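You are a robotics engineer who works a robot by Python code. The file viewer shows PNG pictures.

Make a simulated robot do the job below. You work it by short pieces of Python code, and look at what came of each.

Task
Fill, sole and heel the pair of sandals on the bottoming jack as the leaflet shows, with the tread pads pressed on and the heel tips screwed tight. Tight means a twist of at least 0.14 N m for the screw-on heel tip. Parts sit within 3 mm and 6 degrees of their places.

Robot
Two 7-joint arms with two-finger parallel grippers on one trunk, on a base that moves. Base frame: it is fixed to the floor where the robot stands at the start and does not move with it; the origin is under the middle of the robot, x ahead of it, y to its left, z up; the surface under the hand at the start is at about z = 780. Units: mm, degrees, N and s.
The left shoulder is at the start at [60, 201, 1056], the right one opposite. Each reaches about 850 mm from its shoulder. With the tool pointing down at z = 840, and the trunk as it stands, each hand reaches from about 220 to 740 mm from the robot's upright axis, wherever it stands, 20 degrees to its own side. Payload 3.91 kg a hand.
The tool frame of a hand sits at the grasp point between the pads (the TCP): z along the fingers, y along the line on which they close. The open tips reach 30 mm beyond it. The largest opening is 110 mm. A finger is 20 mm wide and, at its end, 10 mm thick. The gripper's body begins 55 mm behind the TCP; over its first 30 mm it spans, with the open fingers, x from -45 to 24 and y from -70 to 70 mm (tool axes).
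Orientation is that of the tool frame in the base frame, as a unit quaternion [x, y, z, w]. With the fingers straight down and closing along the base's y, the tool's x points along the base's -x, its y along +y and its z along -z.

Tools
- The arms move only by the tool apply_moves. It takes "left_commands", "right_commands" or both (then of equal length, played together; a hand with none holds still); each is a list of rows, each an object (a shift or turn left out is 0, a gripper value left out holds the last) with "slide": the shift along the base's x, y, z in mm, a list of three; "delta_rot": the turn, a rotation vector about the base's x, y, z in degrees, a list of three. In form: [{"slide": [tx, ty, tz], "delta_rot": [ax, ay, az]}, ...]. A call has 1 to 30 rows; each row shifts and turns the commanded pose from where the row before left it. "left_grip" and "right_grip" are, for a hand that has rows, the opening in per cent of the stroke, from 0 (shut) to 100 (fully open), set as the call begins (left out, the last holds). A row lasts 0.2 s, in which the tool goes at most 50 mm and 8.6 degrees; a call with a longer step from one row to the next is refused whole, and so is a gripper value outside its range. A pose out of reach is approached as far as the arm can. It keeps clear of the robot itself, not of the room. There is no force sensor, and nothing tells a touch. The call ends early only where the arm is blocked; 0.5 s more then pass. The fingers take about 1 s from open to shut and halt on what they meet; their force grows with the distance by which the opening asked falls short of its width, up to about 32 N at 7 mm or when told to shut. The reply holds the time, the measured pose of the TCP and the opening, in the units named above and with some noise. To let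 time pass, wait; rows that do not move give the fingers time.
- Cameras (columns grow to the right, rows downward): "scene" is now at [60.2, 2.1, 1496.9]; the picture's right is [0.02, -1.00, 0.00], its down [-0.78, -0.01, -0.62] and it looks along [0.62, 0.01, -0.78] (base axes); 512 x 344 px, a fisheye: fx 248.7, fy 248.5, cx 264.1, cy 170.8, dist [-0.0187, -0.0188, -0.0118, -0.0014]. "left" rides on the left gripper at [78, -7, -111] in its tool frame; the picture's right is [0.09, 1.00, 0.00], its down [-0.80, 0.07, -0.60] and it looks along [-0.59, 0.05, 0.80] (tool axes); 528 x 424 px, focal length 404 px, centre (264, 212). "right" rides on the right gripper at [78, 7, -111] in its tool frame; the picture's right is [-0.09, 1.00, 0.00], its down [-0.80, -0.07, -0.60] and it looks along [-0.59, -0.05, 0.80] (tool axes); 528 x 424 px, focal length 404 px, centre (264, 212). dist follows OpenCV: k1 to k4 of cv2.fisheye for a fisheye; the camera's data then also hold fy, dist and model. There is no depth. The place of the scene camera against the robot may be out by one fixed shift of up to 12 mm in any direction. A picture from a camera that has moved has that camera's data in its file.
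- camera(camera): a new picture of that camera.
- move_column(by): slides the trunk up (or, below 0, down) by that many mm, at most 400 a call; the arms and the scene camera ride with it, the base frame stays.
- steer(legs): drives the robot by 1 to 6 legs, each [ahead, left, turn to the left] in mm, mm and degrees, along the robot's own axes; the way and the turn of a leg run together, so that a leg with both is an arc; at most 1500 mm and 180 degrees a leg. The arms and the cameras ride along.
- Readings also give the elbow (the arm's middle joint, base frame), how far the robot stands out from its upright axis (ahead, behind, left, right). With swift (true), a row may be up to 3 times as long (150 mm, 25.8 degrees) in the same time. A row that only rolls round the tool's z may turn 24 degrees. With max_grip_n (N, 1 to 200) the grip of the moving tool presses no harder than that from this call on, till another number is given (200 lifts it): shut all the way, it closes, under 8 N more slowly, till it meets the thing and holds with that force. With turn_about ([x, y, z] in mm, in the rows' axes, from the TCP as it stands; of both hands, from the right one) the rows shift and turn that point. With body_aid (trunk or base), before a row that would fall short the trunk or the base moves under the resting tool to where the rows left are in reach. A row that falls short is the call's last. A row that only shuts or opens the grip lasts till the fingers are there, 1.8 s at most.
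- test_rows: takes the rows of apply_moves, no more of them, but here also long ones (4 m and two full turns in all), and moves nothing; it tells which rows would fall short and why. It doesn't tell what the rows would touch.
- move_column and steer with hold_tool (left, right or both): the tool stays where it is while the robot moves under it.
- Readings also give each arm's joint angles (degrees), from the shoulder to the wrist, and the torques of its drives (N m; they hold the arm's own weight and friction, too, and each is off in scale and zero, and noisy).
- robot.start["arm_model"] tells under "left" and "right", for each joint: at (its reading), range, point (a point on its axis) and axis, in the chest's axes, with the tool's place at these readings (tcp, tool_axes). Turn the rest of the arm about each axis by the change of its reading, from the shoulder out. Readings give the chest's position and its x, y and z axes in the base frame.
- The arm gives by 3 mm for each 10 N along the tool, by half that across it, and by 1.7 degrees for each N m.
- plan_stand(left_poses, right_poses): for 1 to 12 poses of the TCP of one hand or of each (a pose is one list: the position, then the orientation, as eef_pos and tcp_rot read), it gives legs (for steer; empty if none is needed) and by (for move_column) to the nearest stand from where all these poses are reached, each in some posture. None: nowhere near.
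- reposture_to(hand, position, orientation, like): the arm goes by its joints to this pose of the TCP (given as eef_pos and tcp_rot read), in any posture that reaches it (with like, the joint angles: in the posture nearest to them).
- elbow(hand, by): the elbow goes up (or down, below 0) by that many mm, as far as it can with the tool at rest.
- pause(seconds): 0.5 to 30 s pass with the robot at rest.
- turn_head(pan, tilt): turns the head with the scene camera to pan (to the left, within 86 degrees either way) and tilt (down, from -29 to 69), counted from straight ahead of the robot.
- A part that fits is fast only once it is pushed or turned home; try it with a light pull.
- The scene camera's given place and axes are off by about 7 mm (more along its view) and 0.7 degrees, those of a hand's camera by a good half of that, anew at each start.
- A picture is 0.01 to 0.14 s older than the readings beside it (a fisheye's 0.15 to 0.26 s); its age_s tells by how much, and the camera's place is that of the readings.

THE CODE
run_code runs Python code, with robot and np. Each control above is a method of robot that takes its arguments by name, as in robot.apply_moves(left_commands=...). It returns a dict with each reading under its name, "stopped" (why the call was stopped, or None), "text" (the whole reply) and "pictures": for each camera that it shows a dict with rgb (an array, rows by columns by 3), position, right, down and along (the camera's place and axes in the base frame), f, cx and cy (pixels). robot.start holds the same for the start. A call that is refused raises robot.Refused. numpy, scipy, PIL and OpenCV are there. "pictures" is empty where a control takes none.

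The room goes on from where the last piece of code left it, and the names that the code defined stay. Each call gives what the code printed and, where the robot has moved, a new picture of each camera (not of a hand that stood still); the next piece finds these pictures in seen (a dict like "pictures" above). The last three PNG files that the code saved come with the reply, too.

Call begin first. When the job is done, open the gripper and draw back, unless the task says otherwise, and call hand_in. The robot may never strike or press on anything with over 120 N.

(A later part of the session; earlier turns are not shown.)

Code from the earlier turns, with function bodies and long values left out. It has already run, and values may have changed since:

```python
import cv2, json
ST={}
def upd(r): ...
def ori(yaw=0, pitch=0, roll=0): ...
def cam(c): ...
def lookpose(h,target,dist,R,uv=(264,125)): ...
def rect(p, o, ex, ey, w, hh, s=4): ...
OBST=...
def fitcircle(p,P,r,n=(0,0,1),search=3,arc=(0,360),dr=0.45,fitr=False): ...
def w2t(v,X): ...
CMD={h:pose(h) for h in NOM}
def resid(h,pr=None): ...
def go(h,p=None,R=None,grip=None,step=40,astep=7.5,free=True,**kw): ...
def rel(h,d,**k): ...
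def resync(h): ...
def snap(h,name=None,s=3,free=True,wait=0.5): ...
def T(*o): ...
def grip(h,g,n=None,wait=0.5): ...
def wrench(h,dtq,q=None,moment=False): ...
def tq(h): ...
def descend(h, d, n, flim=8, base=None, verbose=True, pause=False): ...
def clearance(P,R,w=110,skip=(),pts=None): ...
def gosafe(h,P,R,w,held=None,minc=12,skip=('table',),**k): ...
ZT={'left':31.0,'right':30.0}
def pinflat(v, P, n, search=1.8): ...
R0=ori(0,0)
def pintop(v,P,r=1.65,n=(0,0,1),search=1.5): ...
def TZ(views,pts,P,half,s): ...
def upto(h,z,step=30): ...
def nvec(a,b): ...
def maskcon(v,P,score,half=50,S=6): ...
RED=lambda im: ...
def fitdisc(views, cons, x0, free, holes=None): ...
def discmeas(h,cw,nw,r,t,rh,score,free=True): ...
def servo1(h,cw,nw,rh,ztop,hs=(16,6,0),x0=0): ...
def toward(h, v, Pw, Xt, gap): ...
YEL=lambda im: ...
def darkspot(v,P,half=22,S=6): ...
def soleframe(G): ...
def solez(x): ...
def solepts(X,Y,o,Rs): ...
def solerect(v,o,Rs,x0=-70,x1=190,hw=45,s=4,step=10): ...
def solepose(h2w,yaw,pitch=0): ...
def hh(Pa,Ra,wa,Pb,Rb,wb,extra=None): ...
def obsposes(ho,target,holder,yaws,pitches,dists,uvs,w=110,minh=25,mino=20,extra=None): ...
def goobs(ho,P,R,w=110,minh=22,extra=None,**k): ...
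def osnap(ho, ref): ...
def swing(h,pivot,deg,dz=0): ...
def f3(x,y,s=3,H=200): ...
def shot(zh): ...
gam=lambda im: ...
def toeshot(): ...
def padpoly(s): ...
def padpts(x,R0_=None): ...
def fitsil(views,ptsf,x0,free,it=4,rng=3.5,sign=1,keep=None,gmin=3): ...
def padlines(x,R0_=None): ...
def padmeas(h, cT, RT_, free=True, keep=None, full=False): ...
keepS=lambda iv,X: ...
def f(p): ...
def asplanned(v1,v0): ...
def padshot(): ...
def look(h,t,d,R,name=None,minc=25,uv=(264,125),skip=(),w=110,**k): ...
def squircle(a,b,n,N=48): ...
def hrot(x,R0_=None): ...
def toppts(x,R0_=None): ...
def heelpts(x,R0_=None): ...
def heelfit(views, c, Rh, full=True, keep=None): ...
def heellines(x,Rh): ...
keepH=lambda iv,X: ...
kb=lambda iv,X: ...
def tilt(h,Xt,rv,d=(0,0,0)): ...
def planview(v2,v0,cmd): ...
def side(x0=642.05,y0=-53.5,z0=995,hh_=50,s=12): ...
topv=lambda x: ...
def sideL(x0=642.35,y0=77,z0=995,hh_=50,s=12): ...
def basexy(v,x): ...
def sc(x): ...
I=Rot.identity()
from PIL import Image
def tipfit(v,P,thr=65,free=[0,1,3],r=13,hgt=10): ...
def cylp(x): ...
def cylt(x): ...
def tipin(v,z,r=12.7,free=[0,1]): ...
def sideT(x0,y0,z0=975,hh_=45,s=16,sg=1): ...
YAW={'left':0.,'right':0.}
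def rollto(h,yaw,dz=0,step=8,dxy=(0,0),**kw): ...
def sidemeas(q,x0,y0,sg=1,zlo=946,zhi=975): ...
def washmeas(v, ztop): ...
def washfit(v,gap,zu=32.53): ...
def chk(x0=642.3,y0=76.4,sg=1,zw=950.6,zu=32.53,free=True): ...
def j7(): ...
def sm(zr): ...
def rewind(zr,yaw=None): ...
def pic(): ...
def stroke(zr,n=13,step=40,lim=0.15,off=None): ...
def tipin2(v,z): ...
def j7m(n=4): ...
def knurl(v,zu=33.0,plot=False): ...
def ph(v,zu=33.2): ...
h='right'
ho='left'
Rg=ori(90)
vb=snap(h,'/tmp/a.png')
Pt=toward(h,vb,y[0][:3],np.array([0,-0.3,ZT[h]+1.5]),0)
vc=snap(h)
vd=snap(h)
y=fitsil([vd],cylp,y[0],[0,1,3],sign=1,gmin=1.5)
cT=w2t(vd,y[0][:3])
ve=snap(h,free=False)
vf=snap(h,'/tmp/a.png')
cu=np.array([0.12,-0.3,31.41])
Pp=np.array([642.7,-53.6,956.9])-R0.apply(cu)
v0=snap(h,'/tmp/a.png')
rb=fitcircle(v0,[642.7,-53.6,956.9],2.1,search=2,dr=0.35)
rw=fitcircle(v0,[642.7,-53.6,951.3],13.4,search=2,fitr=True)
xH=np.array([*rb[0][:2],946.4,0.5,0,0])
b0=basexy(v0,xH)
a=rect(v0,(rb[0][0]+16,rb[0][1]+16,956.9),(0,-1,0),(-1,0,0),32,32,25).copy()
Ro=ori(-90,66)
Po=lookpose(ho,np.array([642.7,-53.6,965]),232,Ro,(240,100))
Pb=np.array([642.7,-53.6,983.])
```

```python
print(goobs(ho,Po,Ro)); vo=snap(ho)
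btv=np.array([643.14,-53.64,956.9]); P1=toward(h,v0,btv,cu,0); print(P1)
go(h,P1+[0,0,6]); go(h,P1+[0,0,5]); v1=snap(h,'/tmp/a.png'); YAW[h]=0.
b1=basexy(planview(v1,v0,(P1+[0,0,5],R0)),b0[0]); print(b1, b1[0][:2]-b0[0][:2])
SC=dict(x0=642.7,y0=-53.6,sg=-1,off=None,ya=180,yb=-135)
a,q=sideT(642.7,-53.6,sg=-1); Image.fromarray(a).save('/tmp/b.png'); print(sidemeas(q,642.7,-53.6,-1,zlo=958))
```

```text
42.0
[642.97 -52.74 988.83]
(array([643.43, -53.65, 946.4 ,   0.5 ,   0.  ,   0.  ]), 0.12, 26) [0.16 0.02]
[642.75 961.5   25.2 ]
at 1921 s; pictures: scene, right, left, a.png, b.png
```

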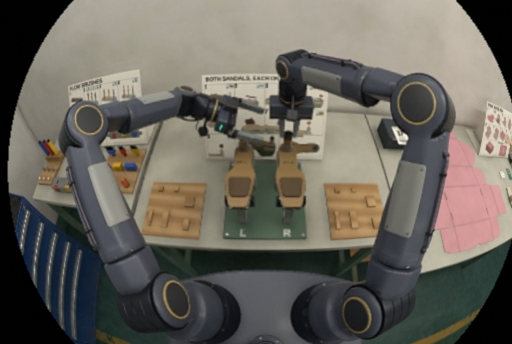

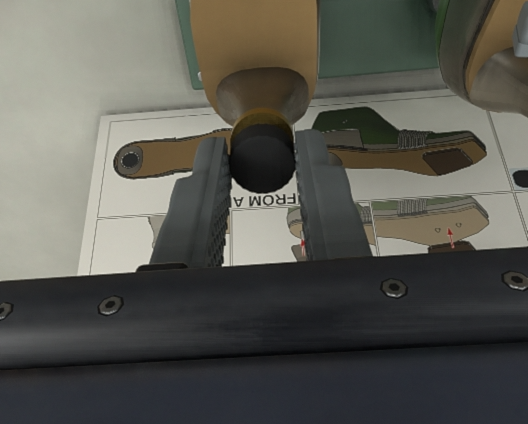

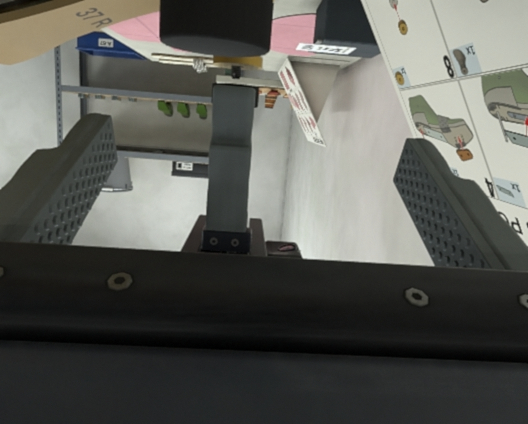

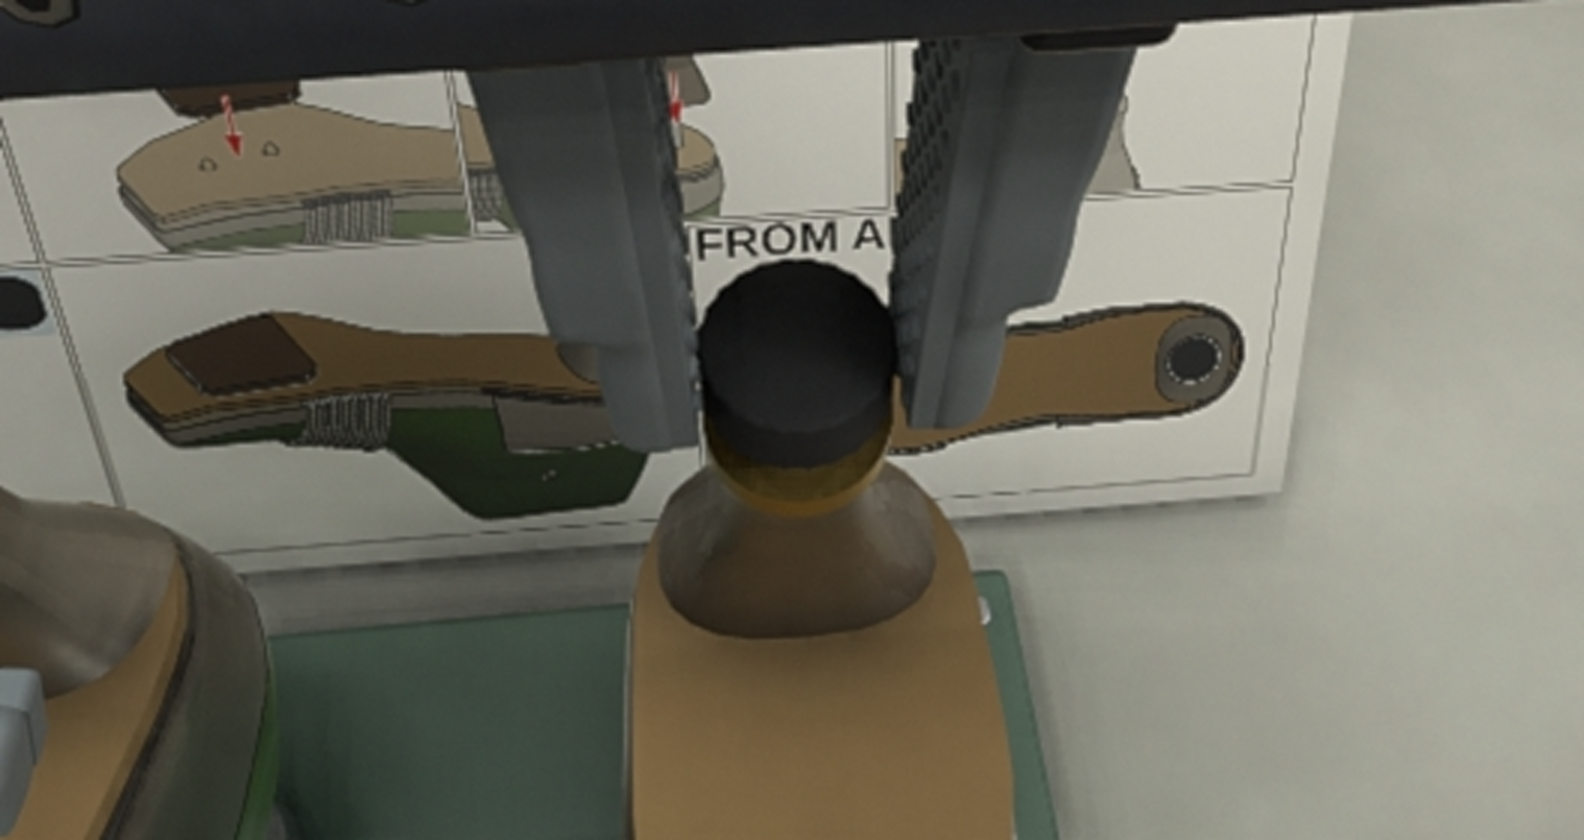

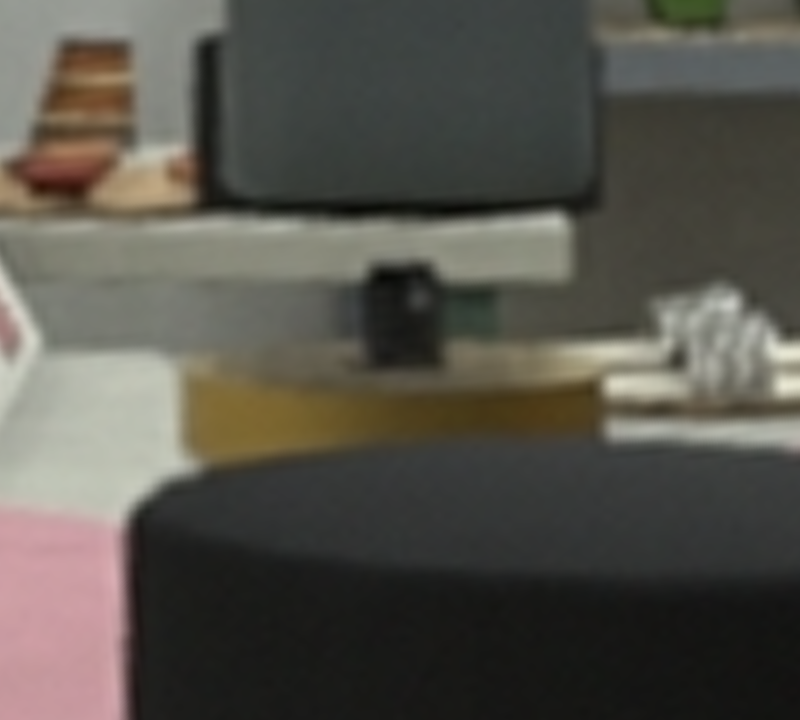

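```python
runsR=[]; ims=[]
for yaw in (-45,-90,-135,0,90,135,180):
    rollto(h,yaw); tj=j7(); v=snap(h); a,q=sideT(642.7,-53.6,s=8,sg=-1); ims.append(a); runsR.append((yaw,v,q))
    m=sidemeas(q,642.7,-53.6,-1,zlo=959.3); gap=m[1]+0.8-952.1; c,y=washfit(v,gap,31.41)
    print(yaw,ST['right_joint angles'],m,ori(yaw).apply([*c[:2],0])[:2].round(2),tj,j7(),ST.get('right_elbow'))
Image.fromarray(np.vstack([np.hstack(ims[:4]),np.hstack(ims[3:])])).save('/tmp/b.png')
```

```text
-45 [-17.4, 45.3, 5.3, 73.8, -23.9, 70.2, 76.2] [643.98 960.95  27.75] [ 0.41 -0.44] -0.07 -0.06 [497.5, -214.7, 1305.1]
-90 [-23.6, 45.4, -5.4, 73.7, -16.3, 68.9, 116.6] [642.43 961.5   25.65] [0.66 0.19] 0.0 -0.06 [482.7, -197.1, 1310.2]
-135 [-29.0, 46.1, -14.8, 73.6, -9.2, 68.0, 157.0] [642.5  961.55  25.6 ] [0.52 0.29] -0.07 -0.07 [463.2, -178.4, 1314.5]
0 [-12.6, 45.9, 13.5, 73.8, -29.8, 71.9, 35.1] [642.48 961.45  25.65] [ 0.73 -0.31] 0.04 0.02 [515.8, -228.8, 1295.1]
90 [-2.4, 49.0, 31.9, 73.6, -42.5, 77.2, -47.7] [642.73 961.55  25.15] [0.71 0.12] -0.07 0.0 [541.8, -252.5, 1268.7]
135 [0.8, 51.0, 38.6, 73.6, -47.6, 79.8, -90.1] [642.55 961.45  25.7 ] [ 0.87 -0.16] 0.03 0.01 [552.4, -259.9, 1256.1]
180 [4.4, 53.6, 46.3, 73.3, -53.0, 83.3, -132.7] [642.7 961.1  25.2] [0.65 0.38] 0.01 0.01 [565.3, -266.3, 1237.3]
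at 1939 s; pictures: scene, right, b.png
```

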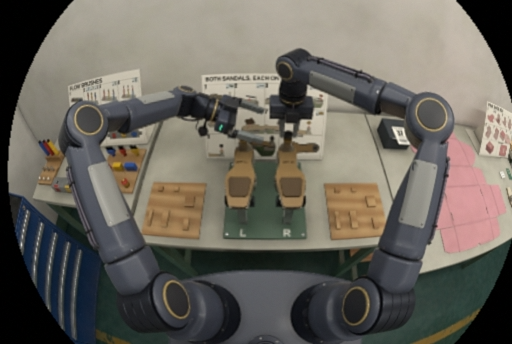

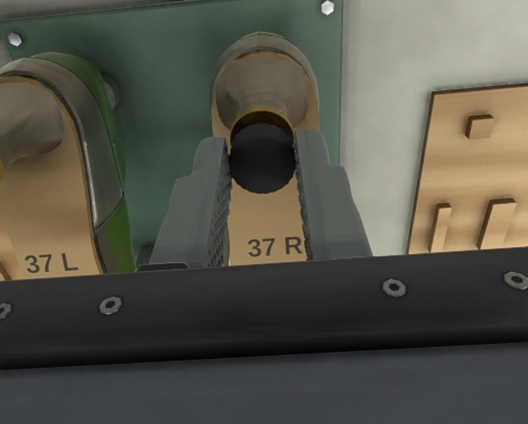

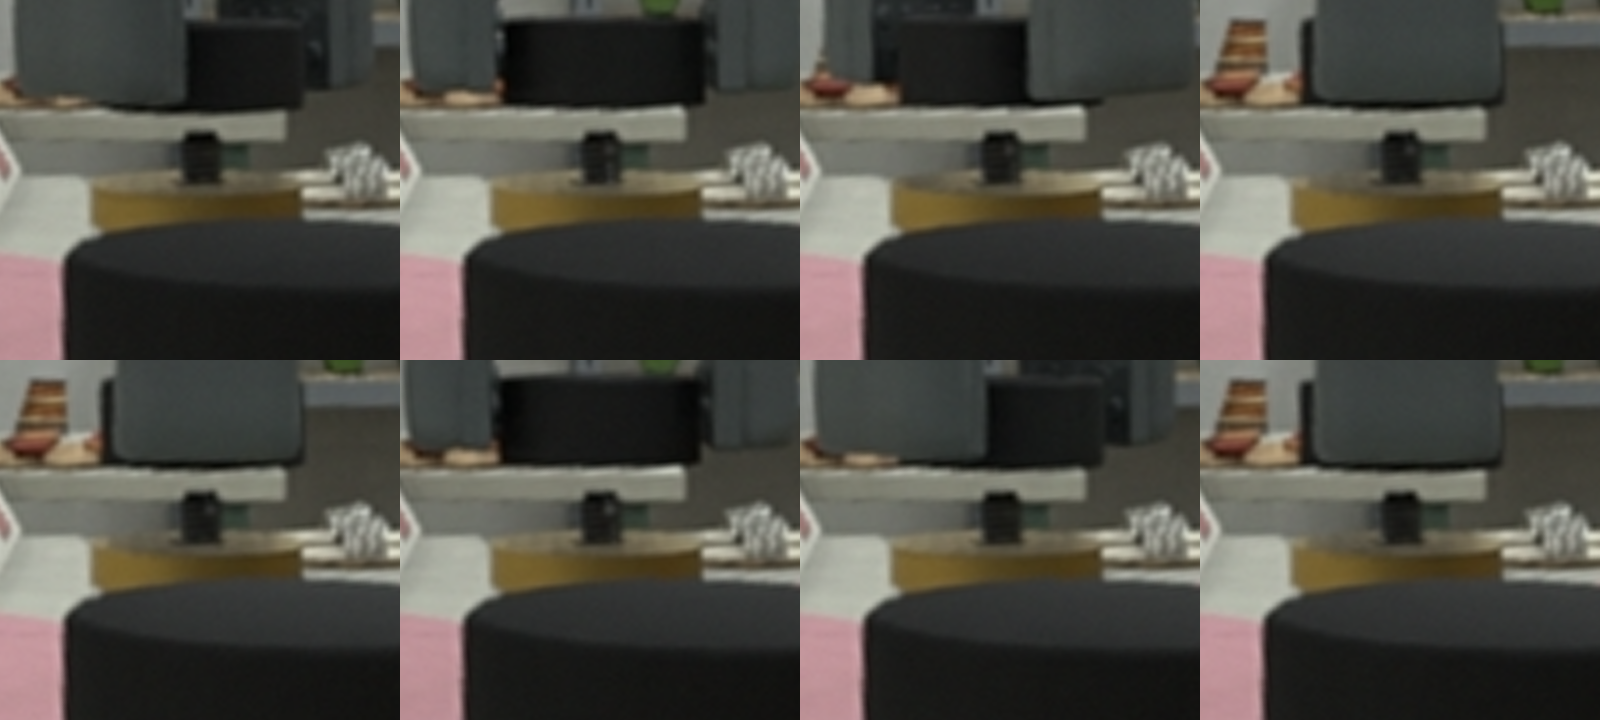

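```python
rel(h,[0,0,-2]); upd(robot.pause(seconds=.5)); t0=tq(h); ims=[]
for i in range(8):
    rel(h,[0,0,-0.7],free=False); upd(robot.pause(seconds=.5)); F=wrench(h,tq(h)-t0)
    a,q=sideT(642.7,-53.6,s=8,sg=-1); ims.append(a); print(CMD[h][0][2],F.round(1),resid(h)[:3].round(1))
    if F[2]>3.5: break
while len(ims)<8: ims.append(ims[0]*0)
Image.fromarray(np.vstack([np.hstack(ims[:4]),np.hstack(ims[4:])])).save('/tmp/b.png')
```

```text
991.1330015466839 [ 0.  -0.   0.4] [ 0.4 -0.8 -1. ]
990.4330015466838 [ 0.  -0.   0.2] [ 0.5  0.3 -0.8]
989.7330015466838 [ 2.1 -0.1 -1.4] [ 0.5 -1.1 -2.4]
989.0330015466837 [ 0.2 -0.9 -0.3] [ 0.5 -1.  -1.7]
988.3330015466837 [-0.1  0.7  2. ] [ 0.6 -1.4 -1. ]
987.6330015466837 [-0.2  0.8  2.2] [ 0.6 -1.5 -0.3]
986.9330015466836 [-0.5  0.3  4.6] [ 0.6 -1.2  0.4]
at 1946 s; pictures: scene, right, b.png
```

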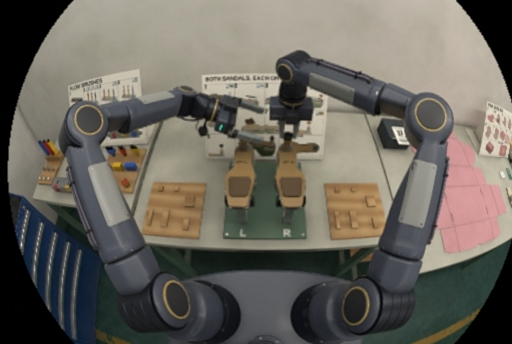

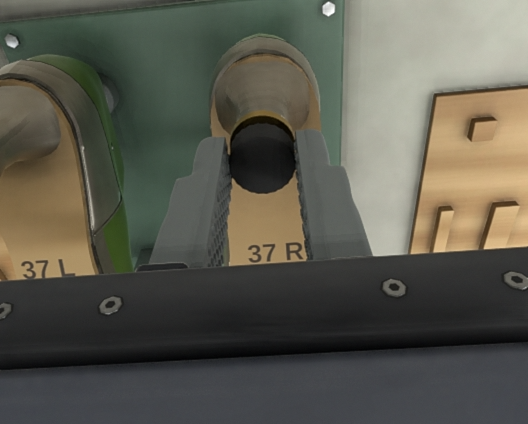

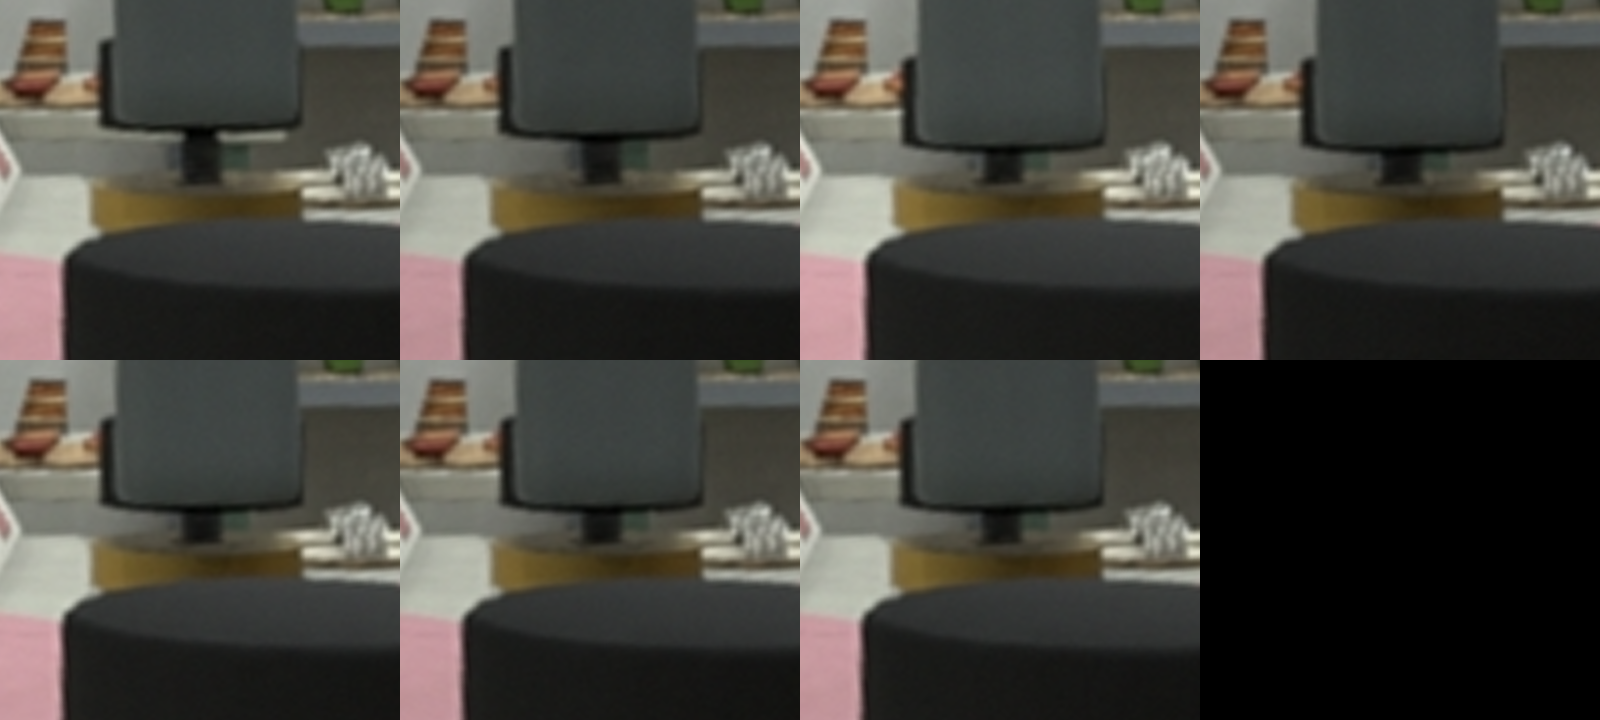

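```python
rel(h,[0,0,0.7],free=False); ims=[pic()]; log=[]
for yaw in (140,100,60,20,-20,-60,-100,-130):
    rollto(h,yaw,dz=-0.11); log.append((yaw,j7()))
    if yaw in (100,-100,-130): ims.append(pic())
    if abs(j7())>0.2: break
print(log,resid(h),ST[h+'_gripper_width']); Image.fromarray(np.hstack(ims)).save('/tmp/b.png')
```

```text
[(140, 0.01), (100, 0.03), (60, 0.02), (20, -0.02), (-20, 0.04), (-60, 0.01), (-100, 0.01), (-130, 0.02)] [ 0.3  -0.42  0.75  0.02  0.36 -0.06] 25.0
at 1957 s; pictures: scene, right, b.png
```

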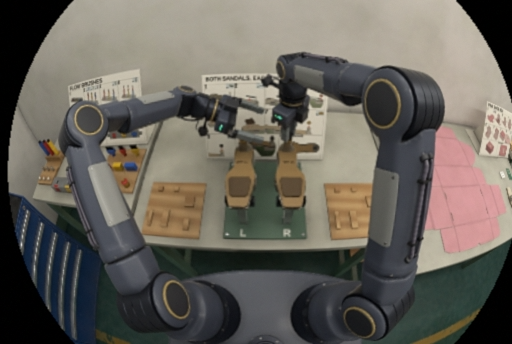

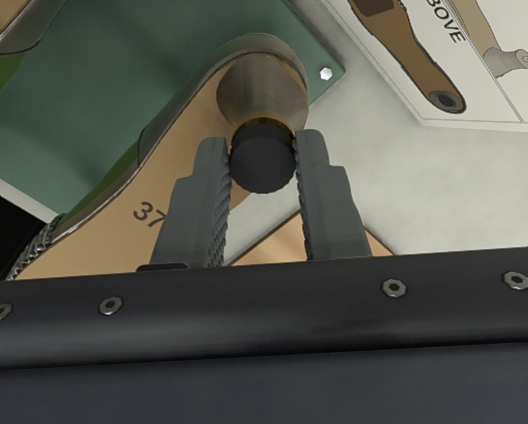

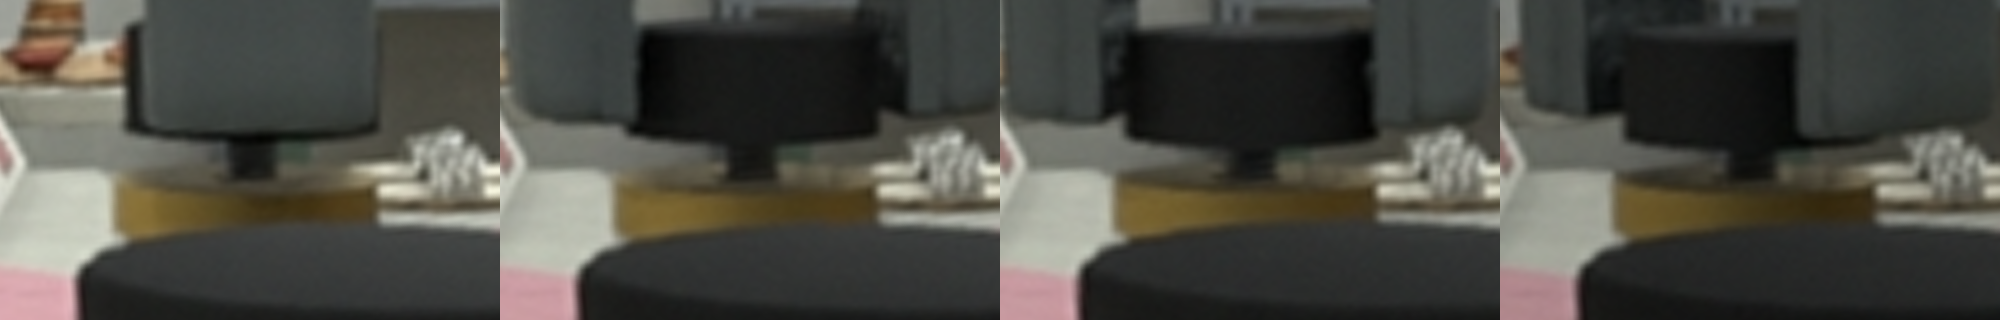

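```python
def stroke2(dz=0,n=13,step=40,lim=0.12,feed=1.15,zu=31.6,dxy=(0,0)):
    grip(h,33,n=200,wait=0.6)
    rollto(h,90,dz=dz,dxy=dxy); v=snap(h); ims=[pic()]; y=tipin2(v,zu); print('open: tip in tool',y[0][:2].round(2),'res',v['res'][:3].round(1))
    rollto(h,SC['ya']); upd(robot.pause(seconds=.5)); t0=tq(h)
    print('grip',grip(h,0,n=7,wait=0.8),grip(h,0,n=n),wrench(h,tq(h)-t0).round(1),'j7',j7()); log=[]
    yaw=SC['ya']; tj=0
    while yaw>SC['yb']:
        y1=max(SC['yb'],yaw-step); rollto(h,y1,dz=-(yaw-y1)/360*feed); yaw=y1; tj=j7(); log.append((yaw,tj))
        if yaw in(100,-100): ims.append(pic())
        if abs(tj)>lim: break
    upd(robot.pause(seconds=.5)); ims.append(pic()); print(log,'rest',j7(),resid(h).round(1)); Image.fromarray(np.hstack(ims[:4])).save('/tmp/b.png')
    return abs(tj)>lim
SC['yb']=-130
print(stroke2(dz=0.5))
```

```text
open: tip in tool [-0.4  -0.09] res [-0.6 -1.4 -0.3]
grip 25.8 25.1 [-0.7  0.1 -0.9] j7 -0.03
[(140, 0.03), (100, 0.02), (60, 0.0), (20, 0.02), (-20, 0.03), (-60, -0.03), (-100, -0.01), (-130, 0.02)] rest 0.01 [-0.6 -0.9 -0.6 -0.2 -0.1  0.3]
False
at 1983 s; pictures: scene, b.png
```

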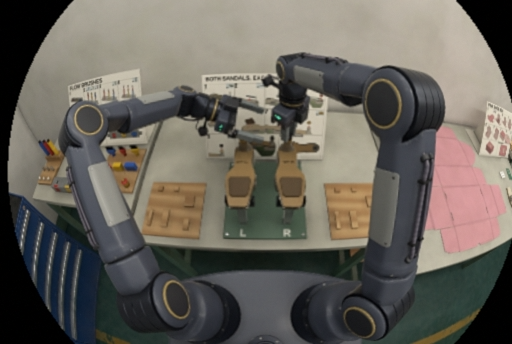

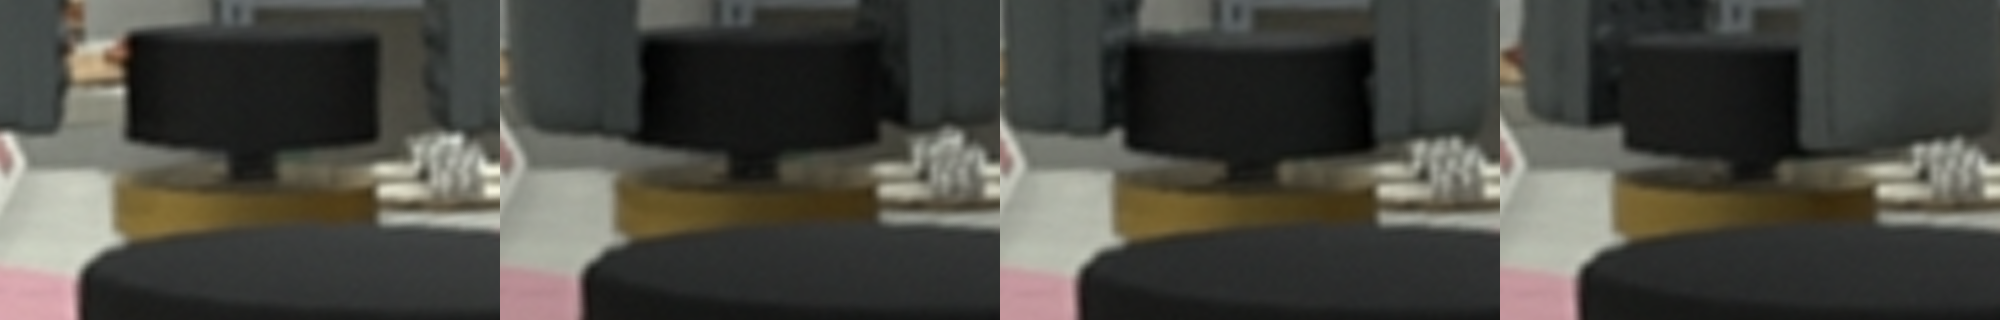

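```python
print(stroke2(dz=0.6,zu=31.8))
```

```text
open: tip in tool [-0.58 -0.14] res [-0.2 -0.8 -0.9]
grip 25.3 25.0 [-0.5  1.4 -0.6] j7 -0.01
[(140, -0.07), (100, 0.04), (60, -0.04), (20, 0.03), (-20, 0.0), (-60, 0.01), (-100, -0.01), (-130, -0.09)] rest -0.04 [-0.8 -0.1 -0.3 -0.4  0.1  0.2]
False
at 2009 s; pictures: scene, b.png
```

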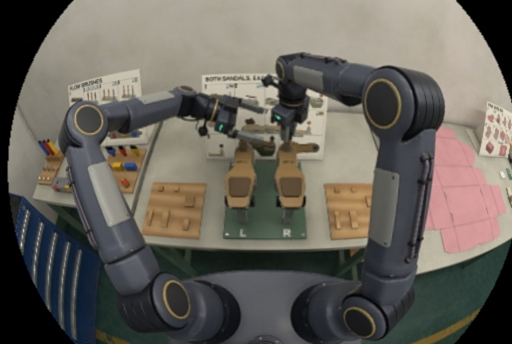

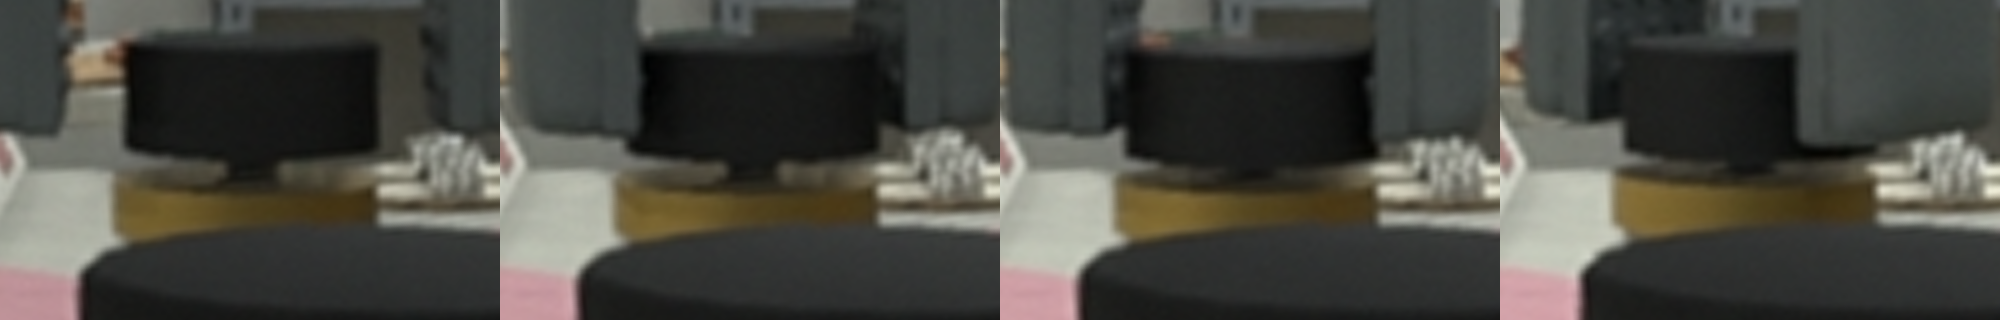

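```python
rel(h,[0,0,-0.8],free=False)
print(stroke2(dz=1.0,zu=32,feed=1.9))
```

```text
open: tip in tool [ 0.18 -0.15] res [-0.1  0.  -0.1]
grip 24.9 24.6 [-0.3  1.   1.9] j7 -0.05
[(140, 0.03), (100, 0.02), (60, 0.0), (20, 0.03), (-20, 0.01), (-60, -0.05), (-100, 0.04), (-130, 0.03)] rest -0.05 [-0.5 -1.6  1.3 -0.3  0.2  0.4]
False
at 2036 s; pictures: scene, b.png
```

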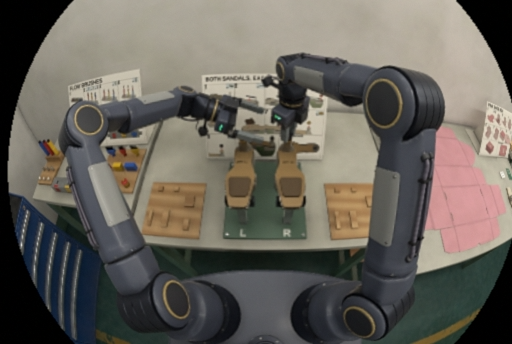

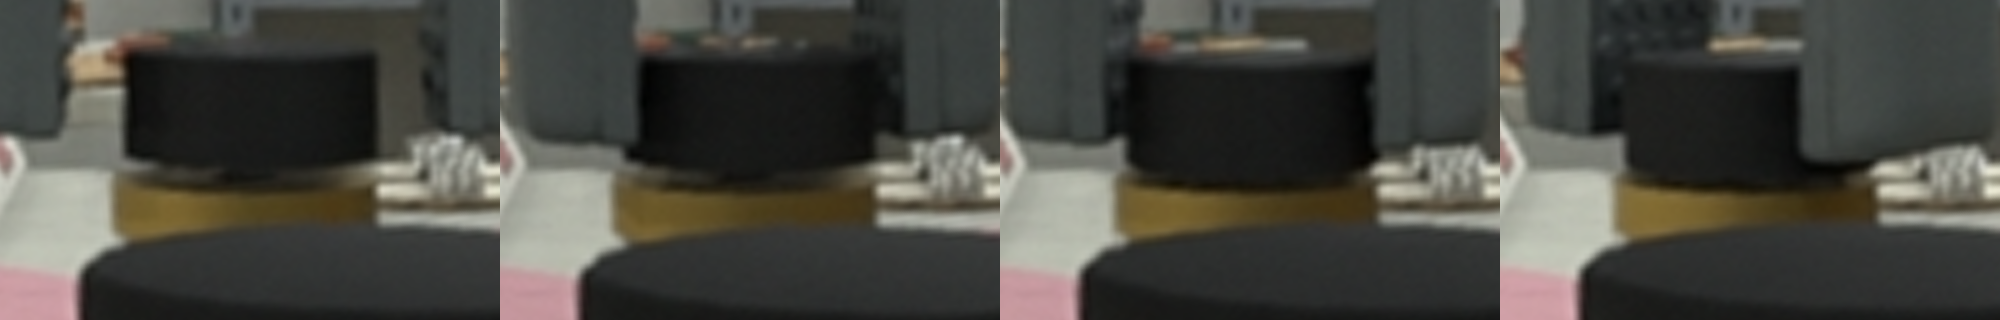

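```python
SC['ya']=100
print(stroke2(dz=0.7,zu=32,feed=1.6,step=10,n=16,lim=0.09))
```

```text
open: tip in tool [ 0.46 -0.05] res [ 0.3 -1.6  1. ]
grip 25.3 24.6 [ 0.3 -0.5  1.7] j7 -0.02
[(90, -0.06), (80, 0.03), (70, 0.03), (60, 0.04), (50, 0.06), (40, 0.03), (30, 0.04), (20, 0.05), (10, 0.05), (0, 0.05), (-10, 0.05), (-20, -0.07), (-30, -0.08), (-40, 0.03), (-50, 0.05), (-60, -0.06), (-70, -0.02), (-80, 0.09), (-90, 0.23)] rest 0.14 [-1.6  0.4  1.2 -0.3 -0.2  0.6]
True
at 2063 s; pictures: scene, right, b.png
```

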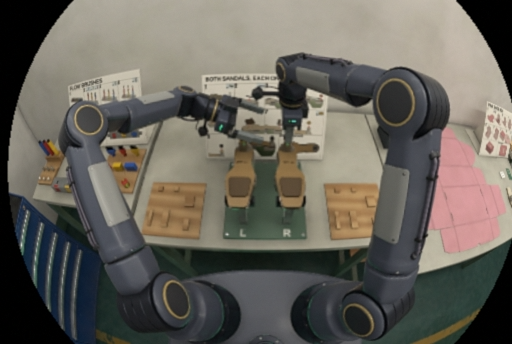

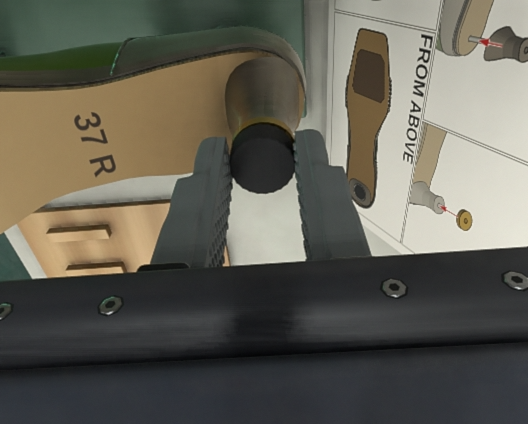

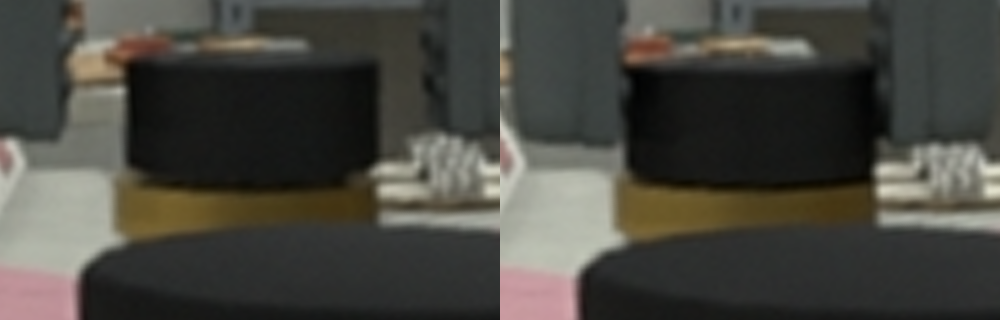

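```python
def ph2(v,zu=33.2):
    try: return ph(v,zu), tipin2(v,zu)[0][:2].round(2)
    except Exception as e: return 'nofit'
v=snap(h,free=False); print(ph2(v),j7())
print(grip(h,0,n=200)); v=snap(h,free=False); print(ph2(v),j7())
for i in range(5):
    rollto(h,YAW[h]-2); tj=j7(); v=snap(h,free=False); print(YAW[h],tj,j7(),ph2(v),resid(h)[5].round(2),ST[h+'_gripper_width'])
    if min(tj,j7())>0.28: break
Image.fromarray(pic()).save('/tmp/b.png')
```

```text
((1.44, 0.06), array([-0.96, -0.38])) 0.12
24.3
((1.41, 0.054), array([-0.96, -0.4 ])) -0.04
-92 0.19 0.22 ((1.19, 0.053), array([-0.95, -0.38])) 0.63 24.3
-94 0.27 0.22 ((1.26, 0.051), array([-0.95, -0.38])) 0.98 24.3
-96 0.28 0.22 ((1.35, 0.055), array([-0.95, -0.41])) 0.69 24.3
-98 0.29 0.25 ((1.73, 0.056), array([-0.96, -0.42])) 0.81 24.3
-100 0.29 0.17 ((1.83, 0.056), array([-0.93, -0.42])) 0.61 24.3
at 2071 s; pictures: scene, right, b.png
```

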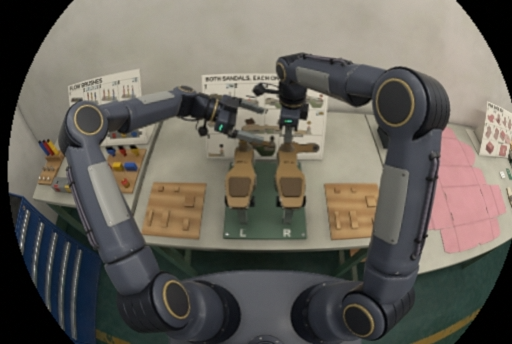

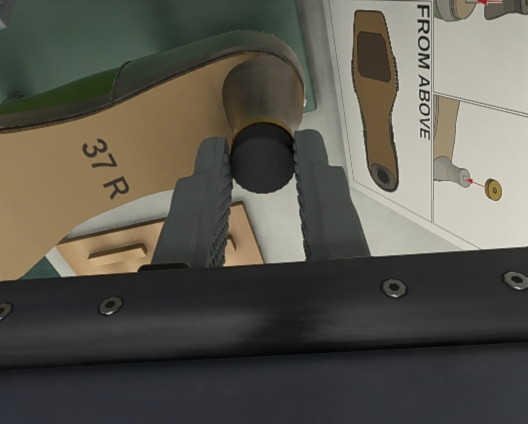

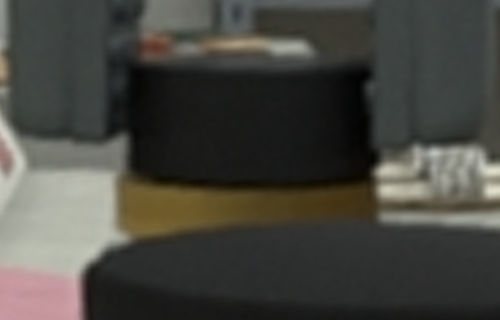

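```python
grip(h,33,n=200,wait=0.8); print('zero',j7m(4),resid(h)[5].round(2)); v=snap(h); print(ph2(v)); p0=pic()
rel(h,[0,0,16]); rollto(h,0); resync(h); v=snap(h,'/tmp/a.png'); vRend=v; p1=pic()
Image.fromarray(np.hstack([p0,p1])).save('/tmp/b.png')
kk=lambda iv,X:X[2]<915 and X[0]<642-3
print(fitsil([v],lambda y:heelpts(y,I),np.array([643,-53.6,946.4,0.5,0,0]),[0,1,3],sign=0,rng=3,keep=kk,gmin=1.5))
print(fitsil([v0],lambda y:heelpts(y,I),np.array([643,-53.6,946.4,0.5,0,0]),[0,1,3],sign=0,rng=3,keep=kk,gmin=1.5))
```

```text
zero -0.02 0.45
((2.29, 0.066), array([-0.1, -0.5]))
(array([642.08, -53.71, 946.4 ,   0.32,   0.  ,   0.  ]), 0.13, 22)
(array([643.26, -53.68, 946.4 ,   0.57,   0.  ,   0.  ]), 0.11, 36)
at 2079 s; pictures: scene, right, a.png, b.png
```

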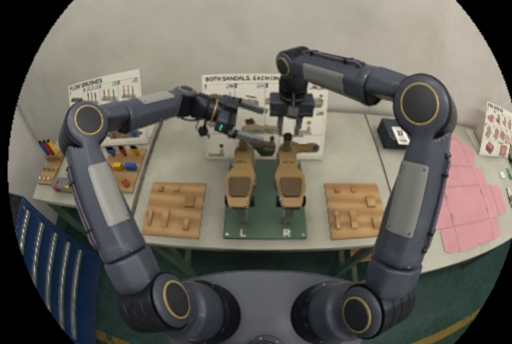

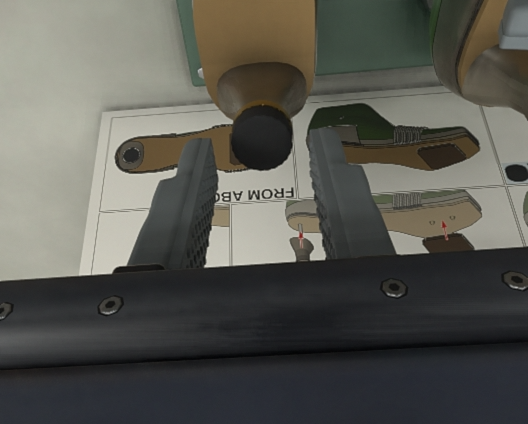

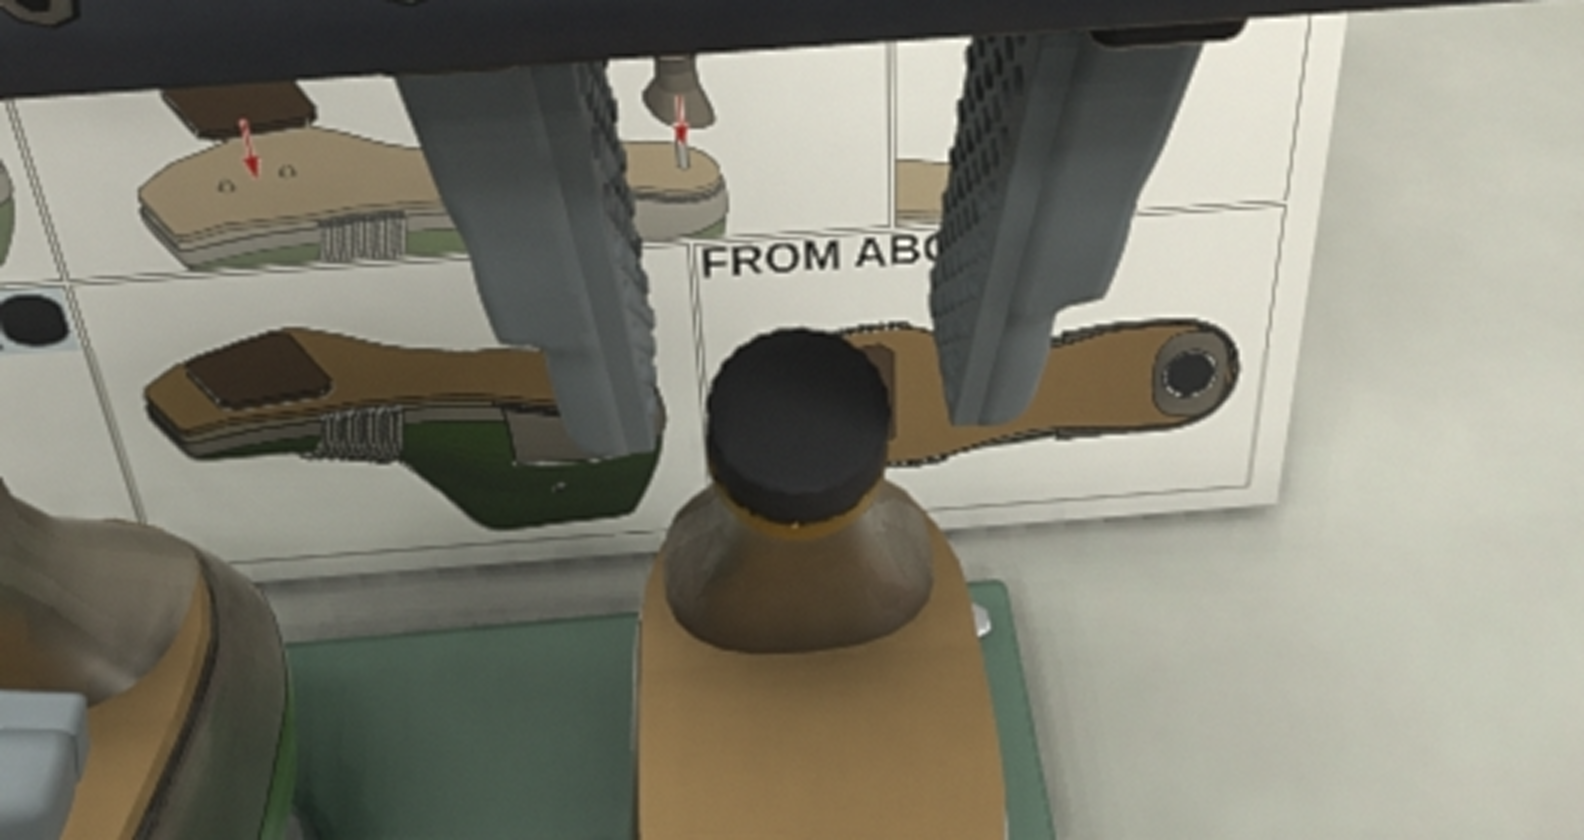

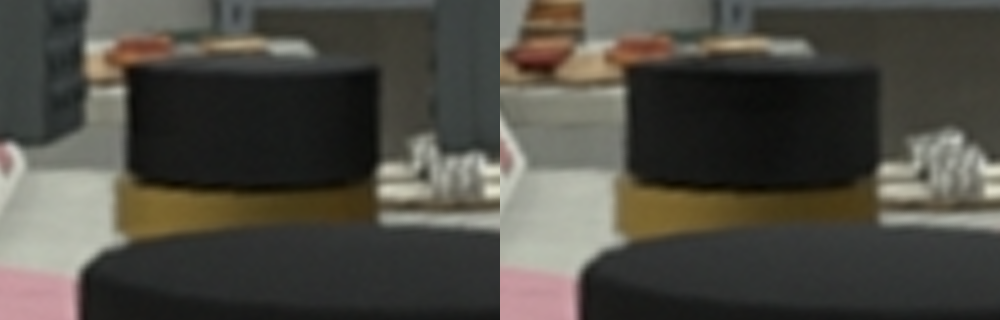

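```python
OBST['boltR']=(622,662,-79,-29,880,962)
print(goobs('left',np.array([610,160,1060.]),ori(-90,45)))
gosafe('right',np.array([630,-100,1060.]),R0,37,minc=8)
print(goobs('right',np.array([600,-190,1060.]),ori(90,40),grip=100))
outs={}
for hx,sg,yy in (('left',1,77),('right',-1,-54)):
    R=ori(-90*sg,42); P=lookpose(hx,(540,yy,905),330,R,(264,110)); print(hx,P,clearance(P,R))
    try:
        goobs(hx,P,R); v=snap(hx); outs[hx]=v
        Image.fromarray(gam(np.ascontiguousarray(cv2.resize(v['rgb'][:250][::-1,::-1],None,fx=3,fy=3,interpolation=cv2.INTER_CUBIC)))).save('/tmp/%s.png'%hx)
    except Exception as e: print(e)
```

```text
39.6
162.2
left [ 536.09  242.14 1018.51] (103.8, 'lastL')
right [ 534.38 -216.88 1017.79] (100.5, 'lastR')
at 2088 s; pictures: scene, right, left, left.png, right.png
```

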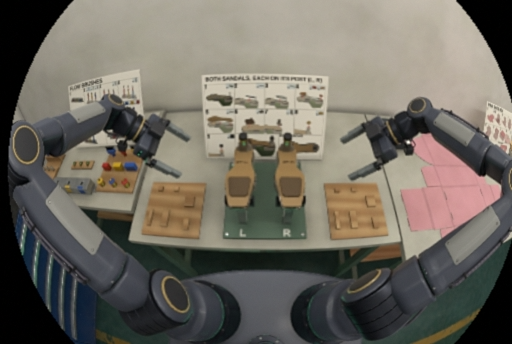

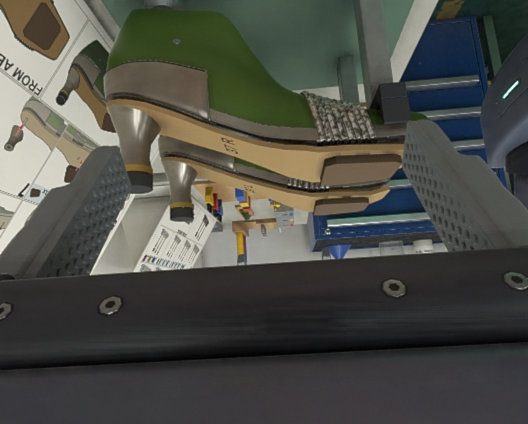

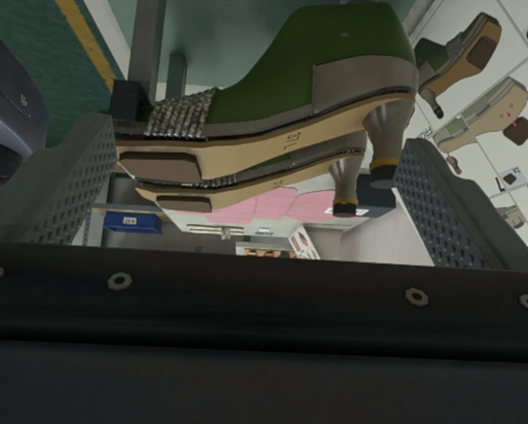

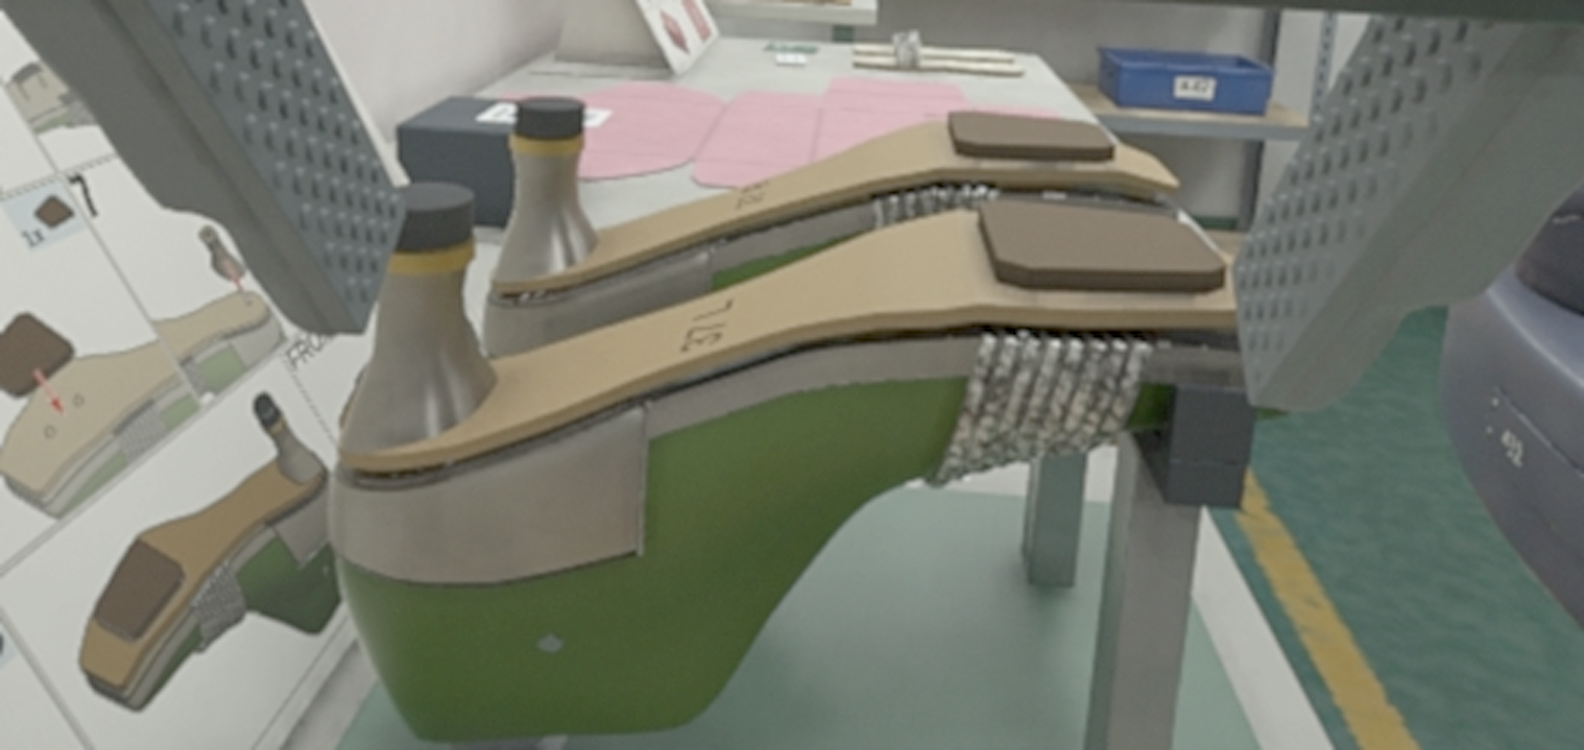

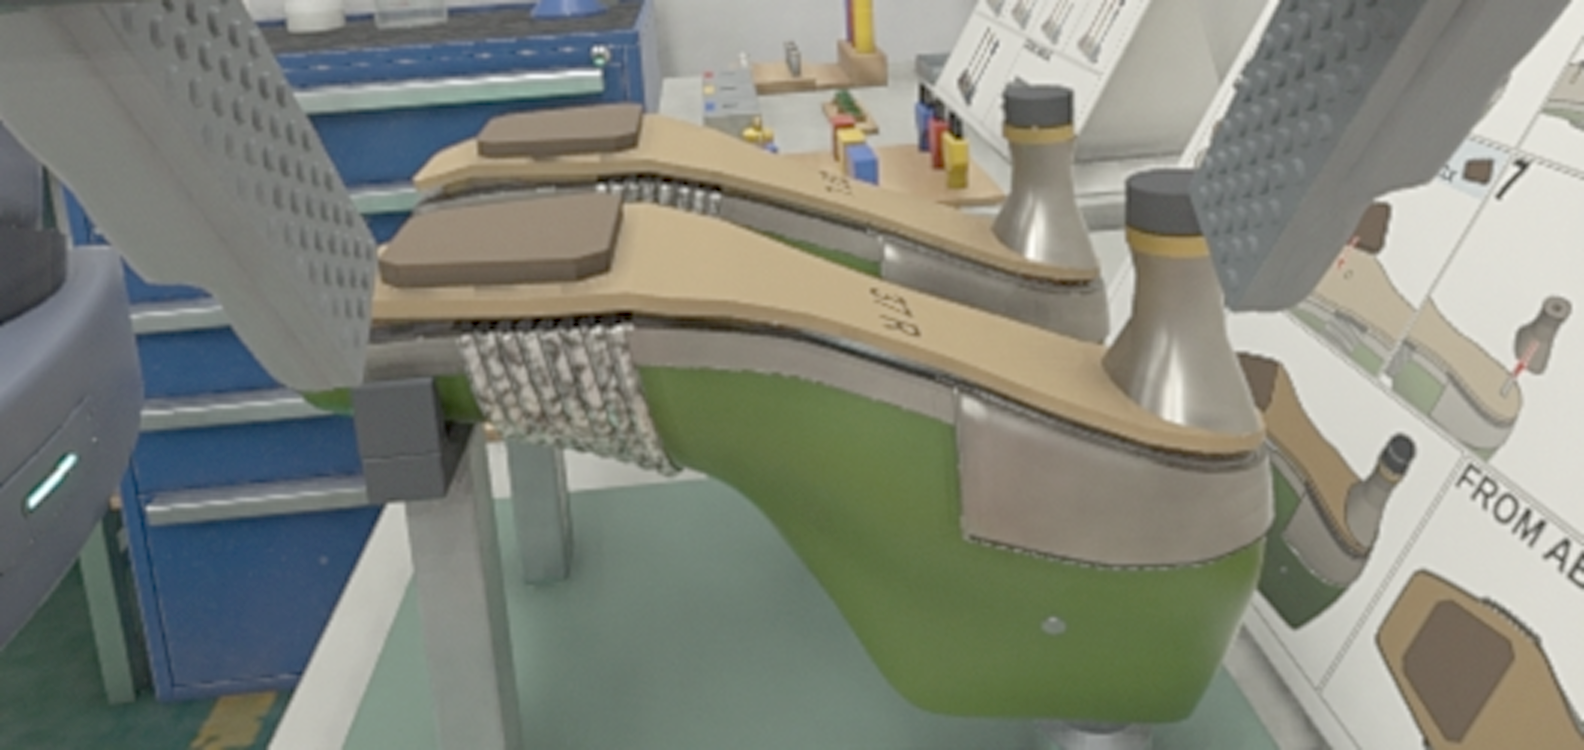

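```python
goobs('left',np.array([500,290,1080.]),ori(-60,20)); goobs('right',np.array([500,-270,1080.]),ori(60,20))
upd(robot.pause(seconds=3))
p=cam('scene'); Image.fromarray(cv2.resize(p['rgb'][60:260,110:420],None,fx=5,fy=5,interpolation=cv2.INTER_CUBIC)).save('/tmp/a.png')
print(ST['left_gripper_width'],ST['right_gripper_width'],clearance(*CMD['left']),clearance(*CMD['right']))
```

```text
109.7 109.9 (152.1, 'lastL') (153.7, 'lastR')
at 2095 s; pictures: scene, right, left, a.png
```

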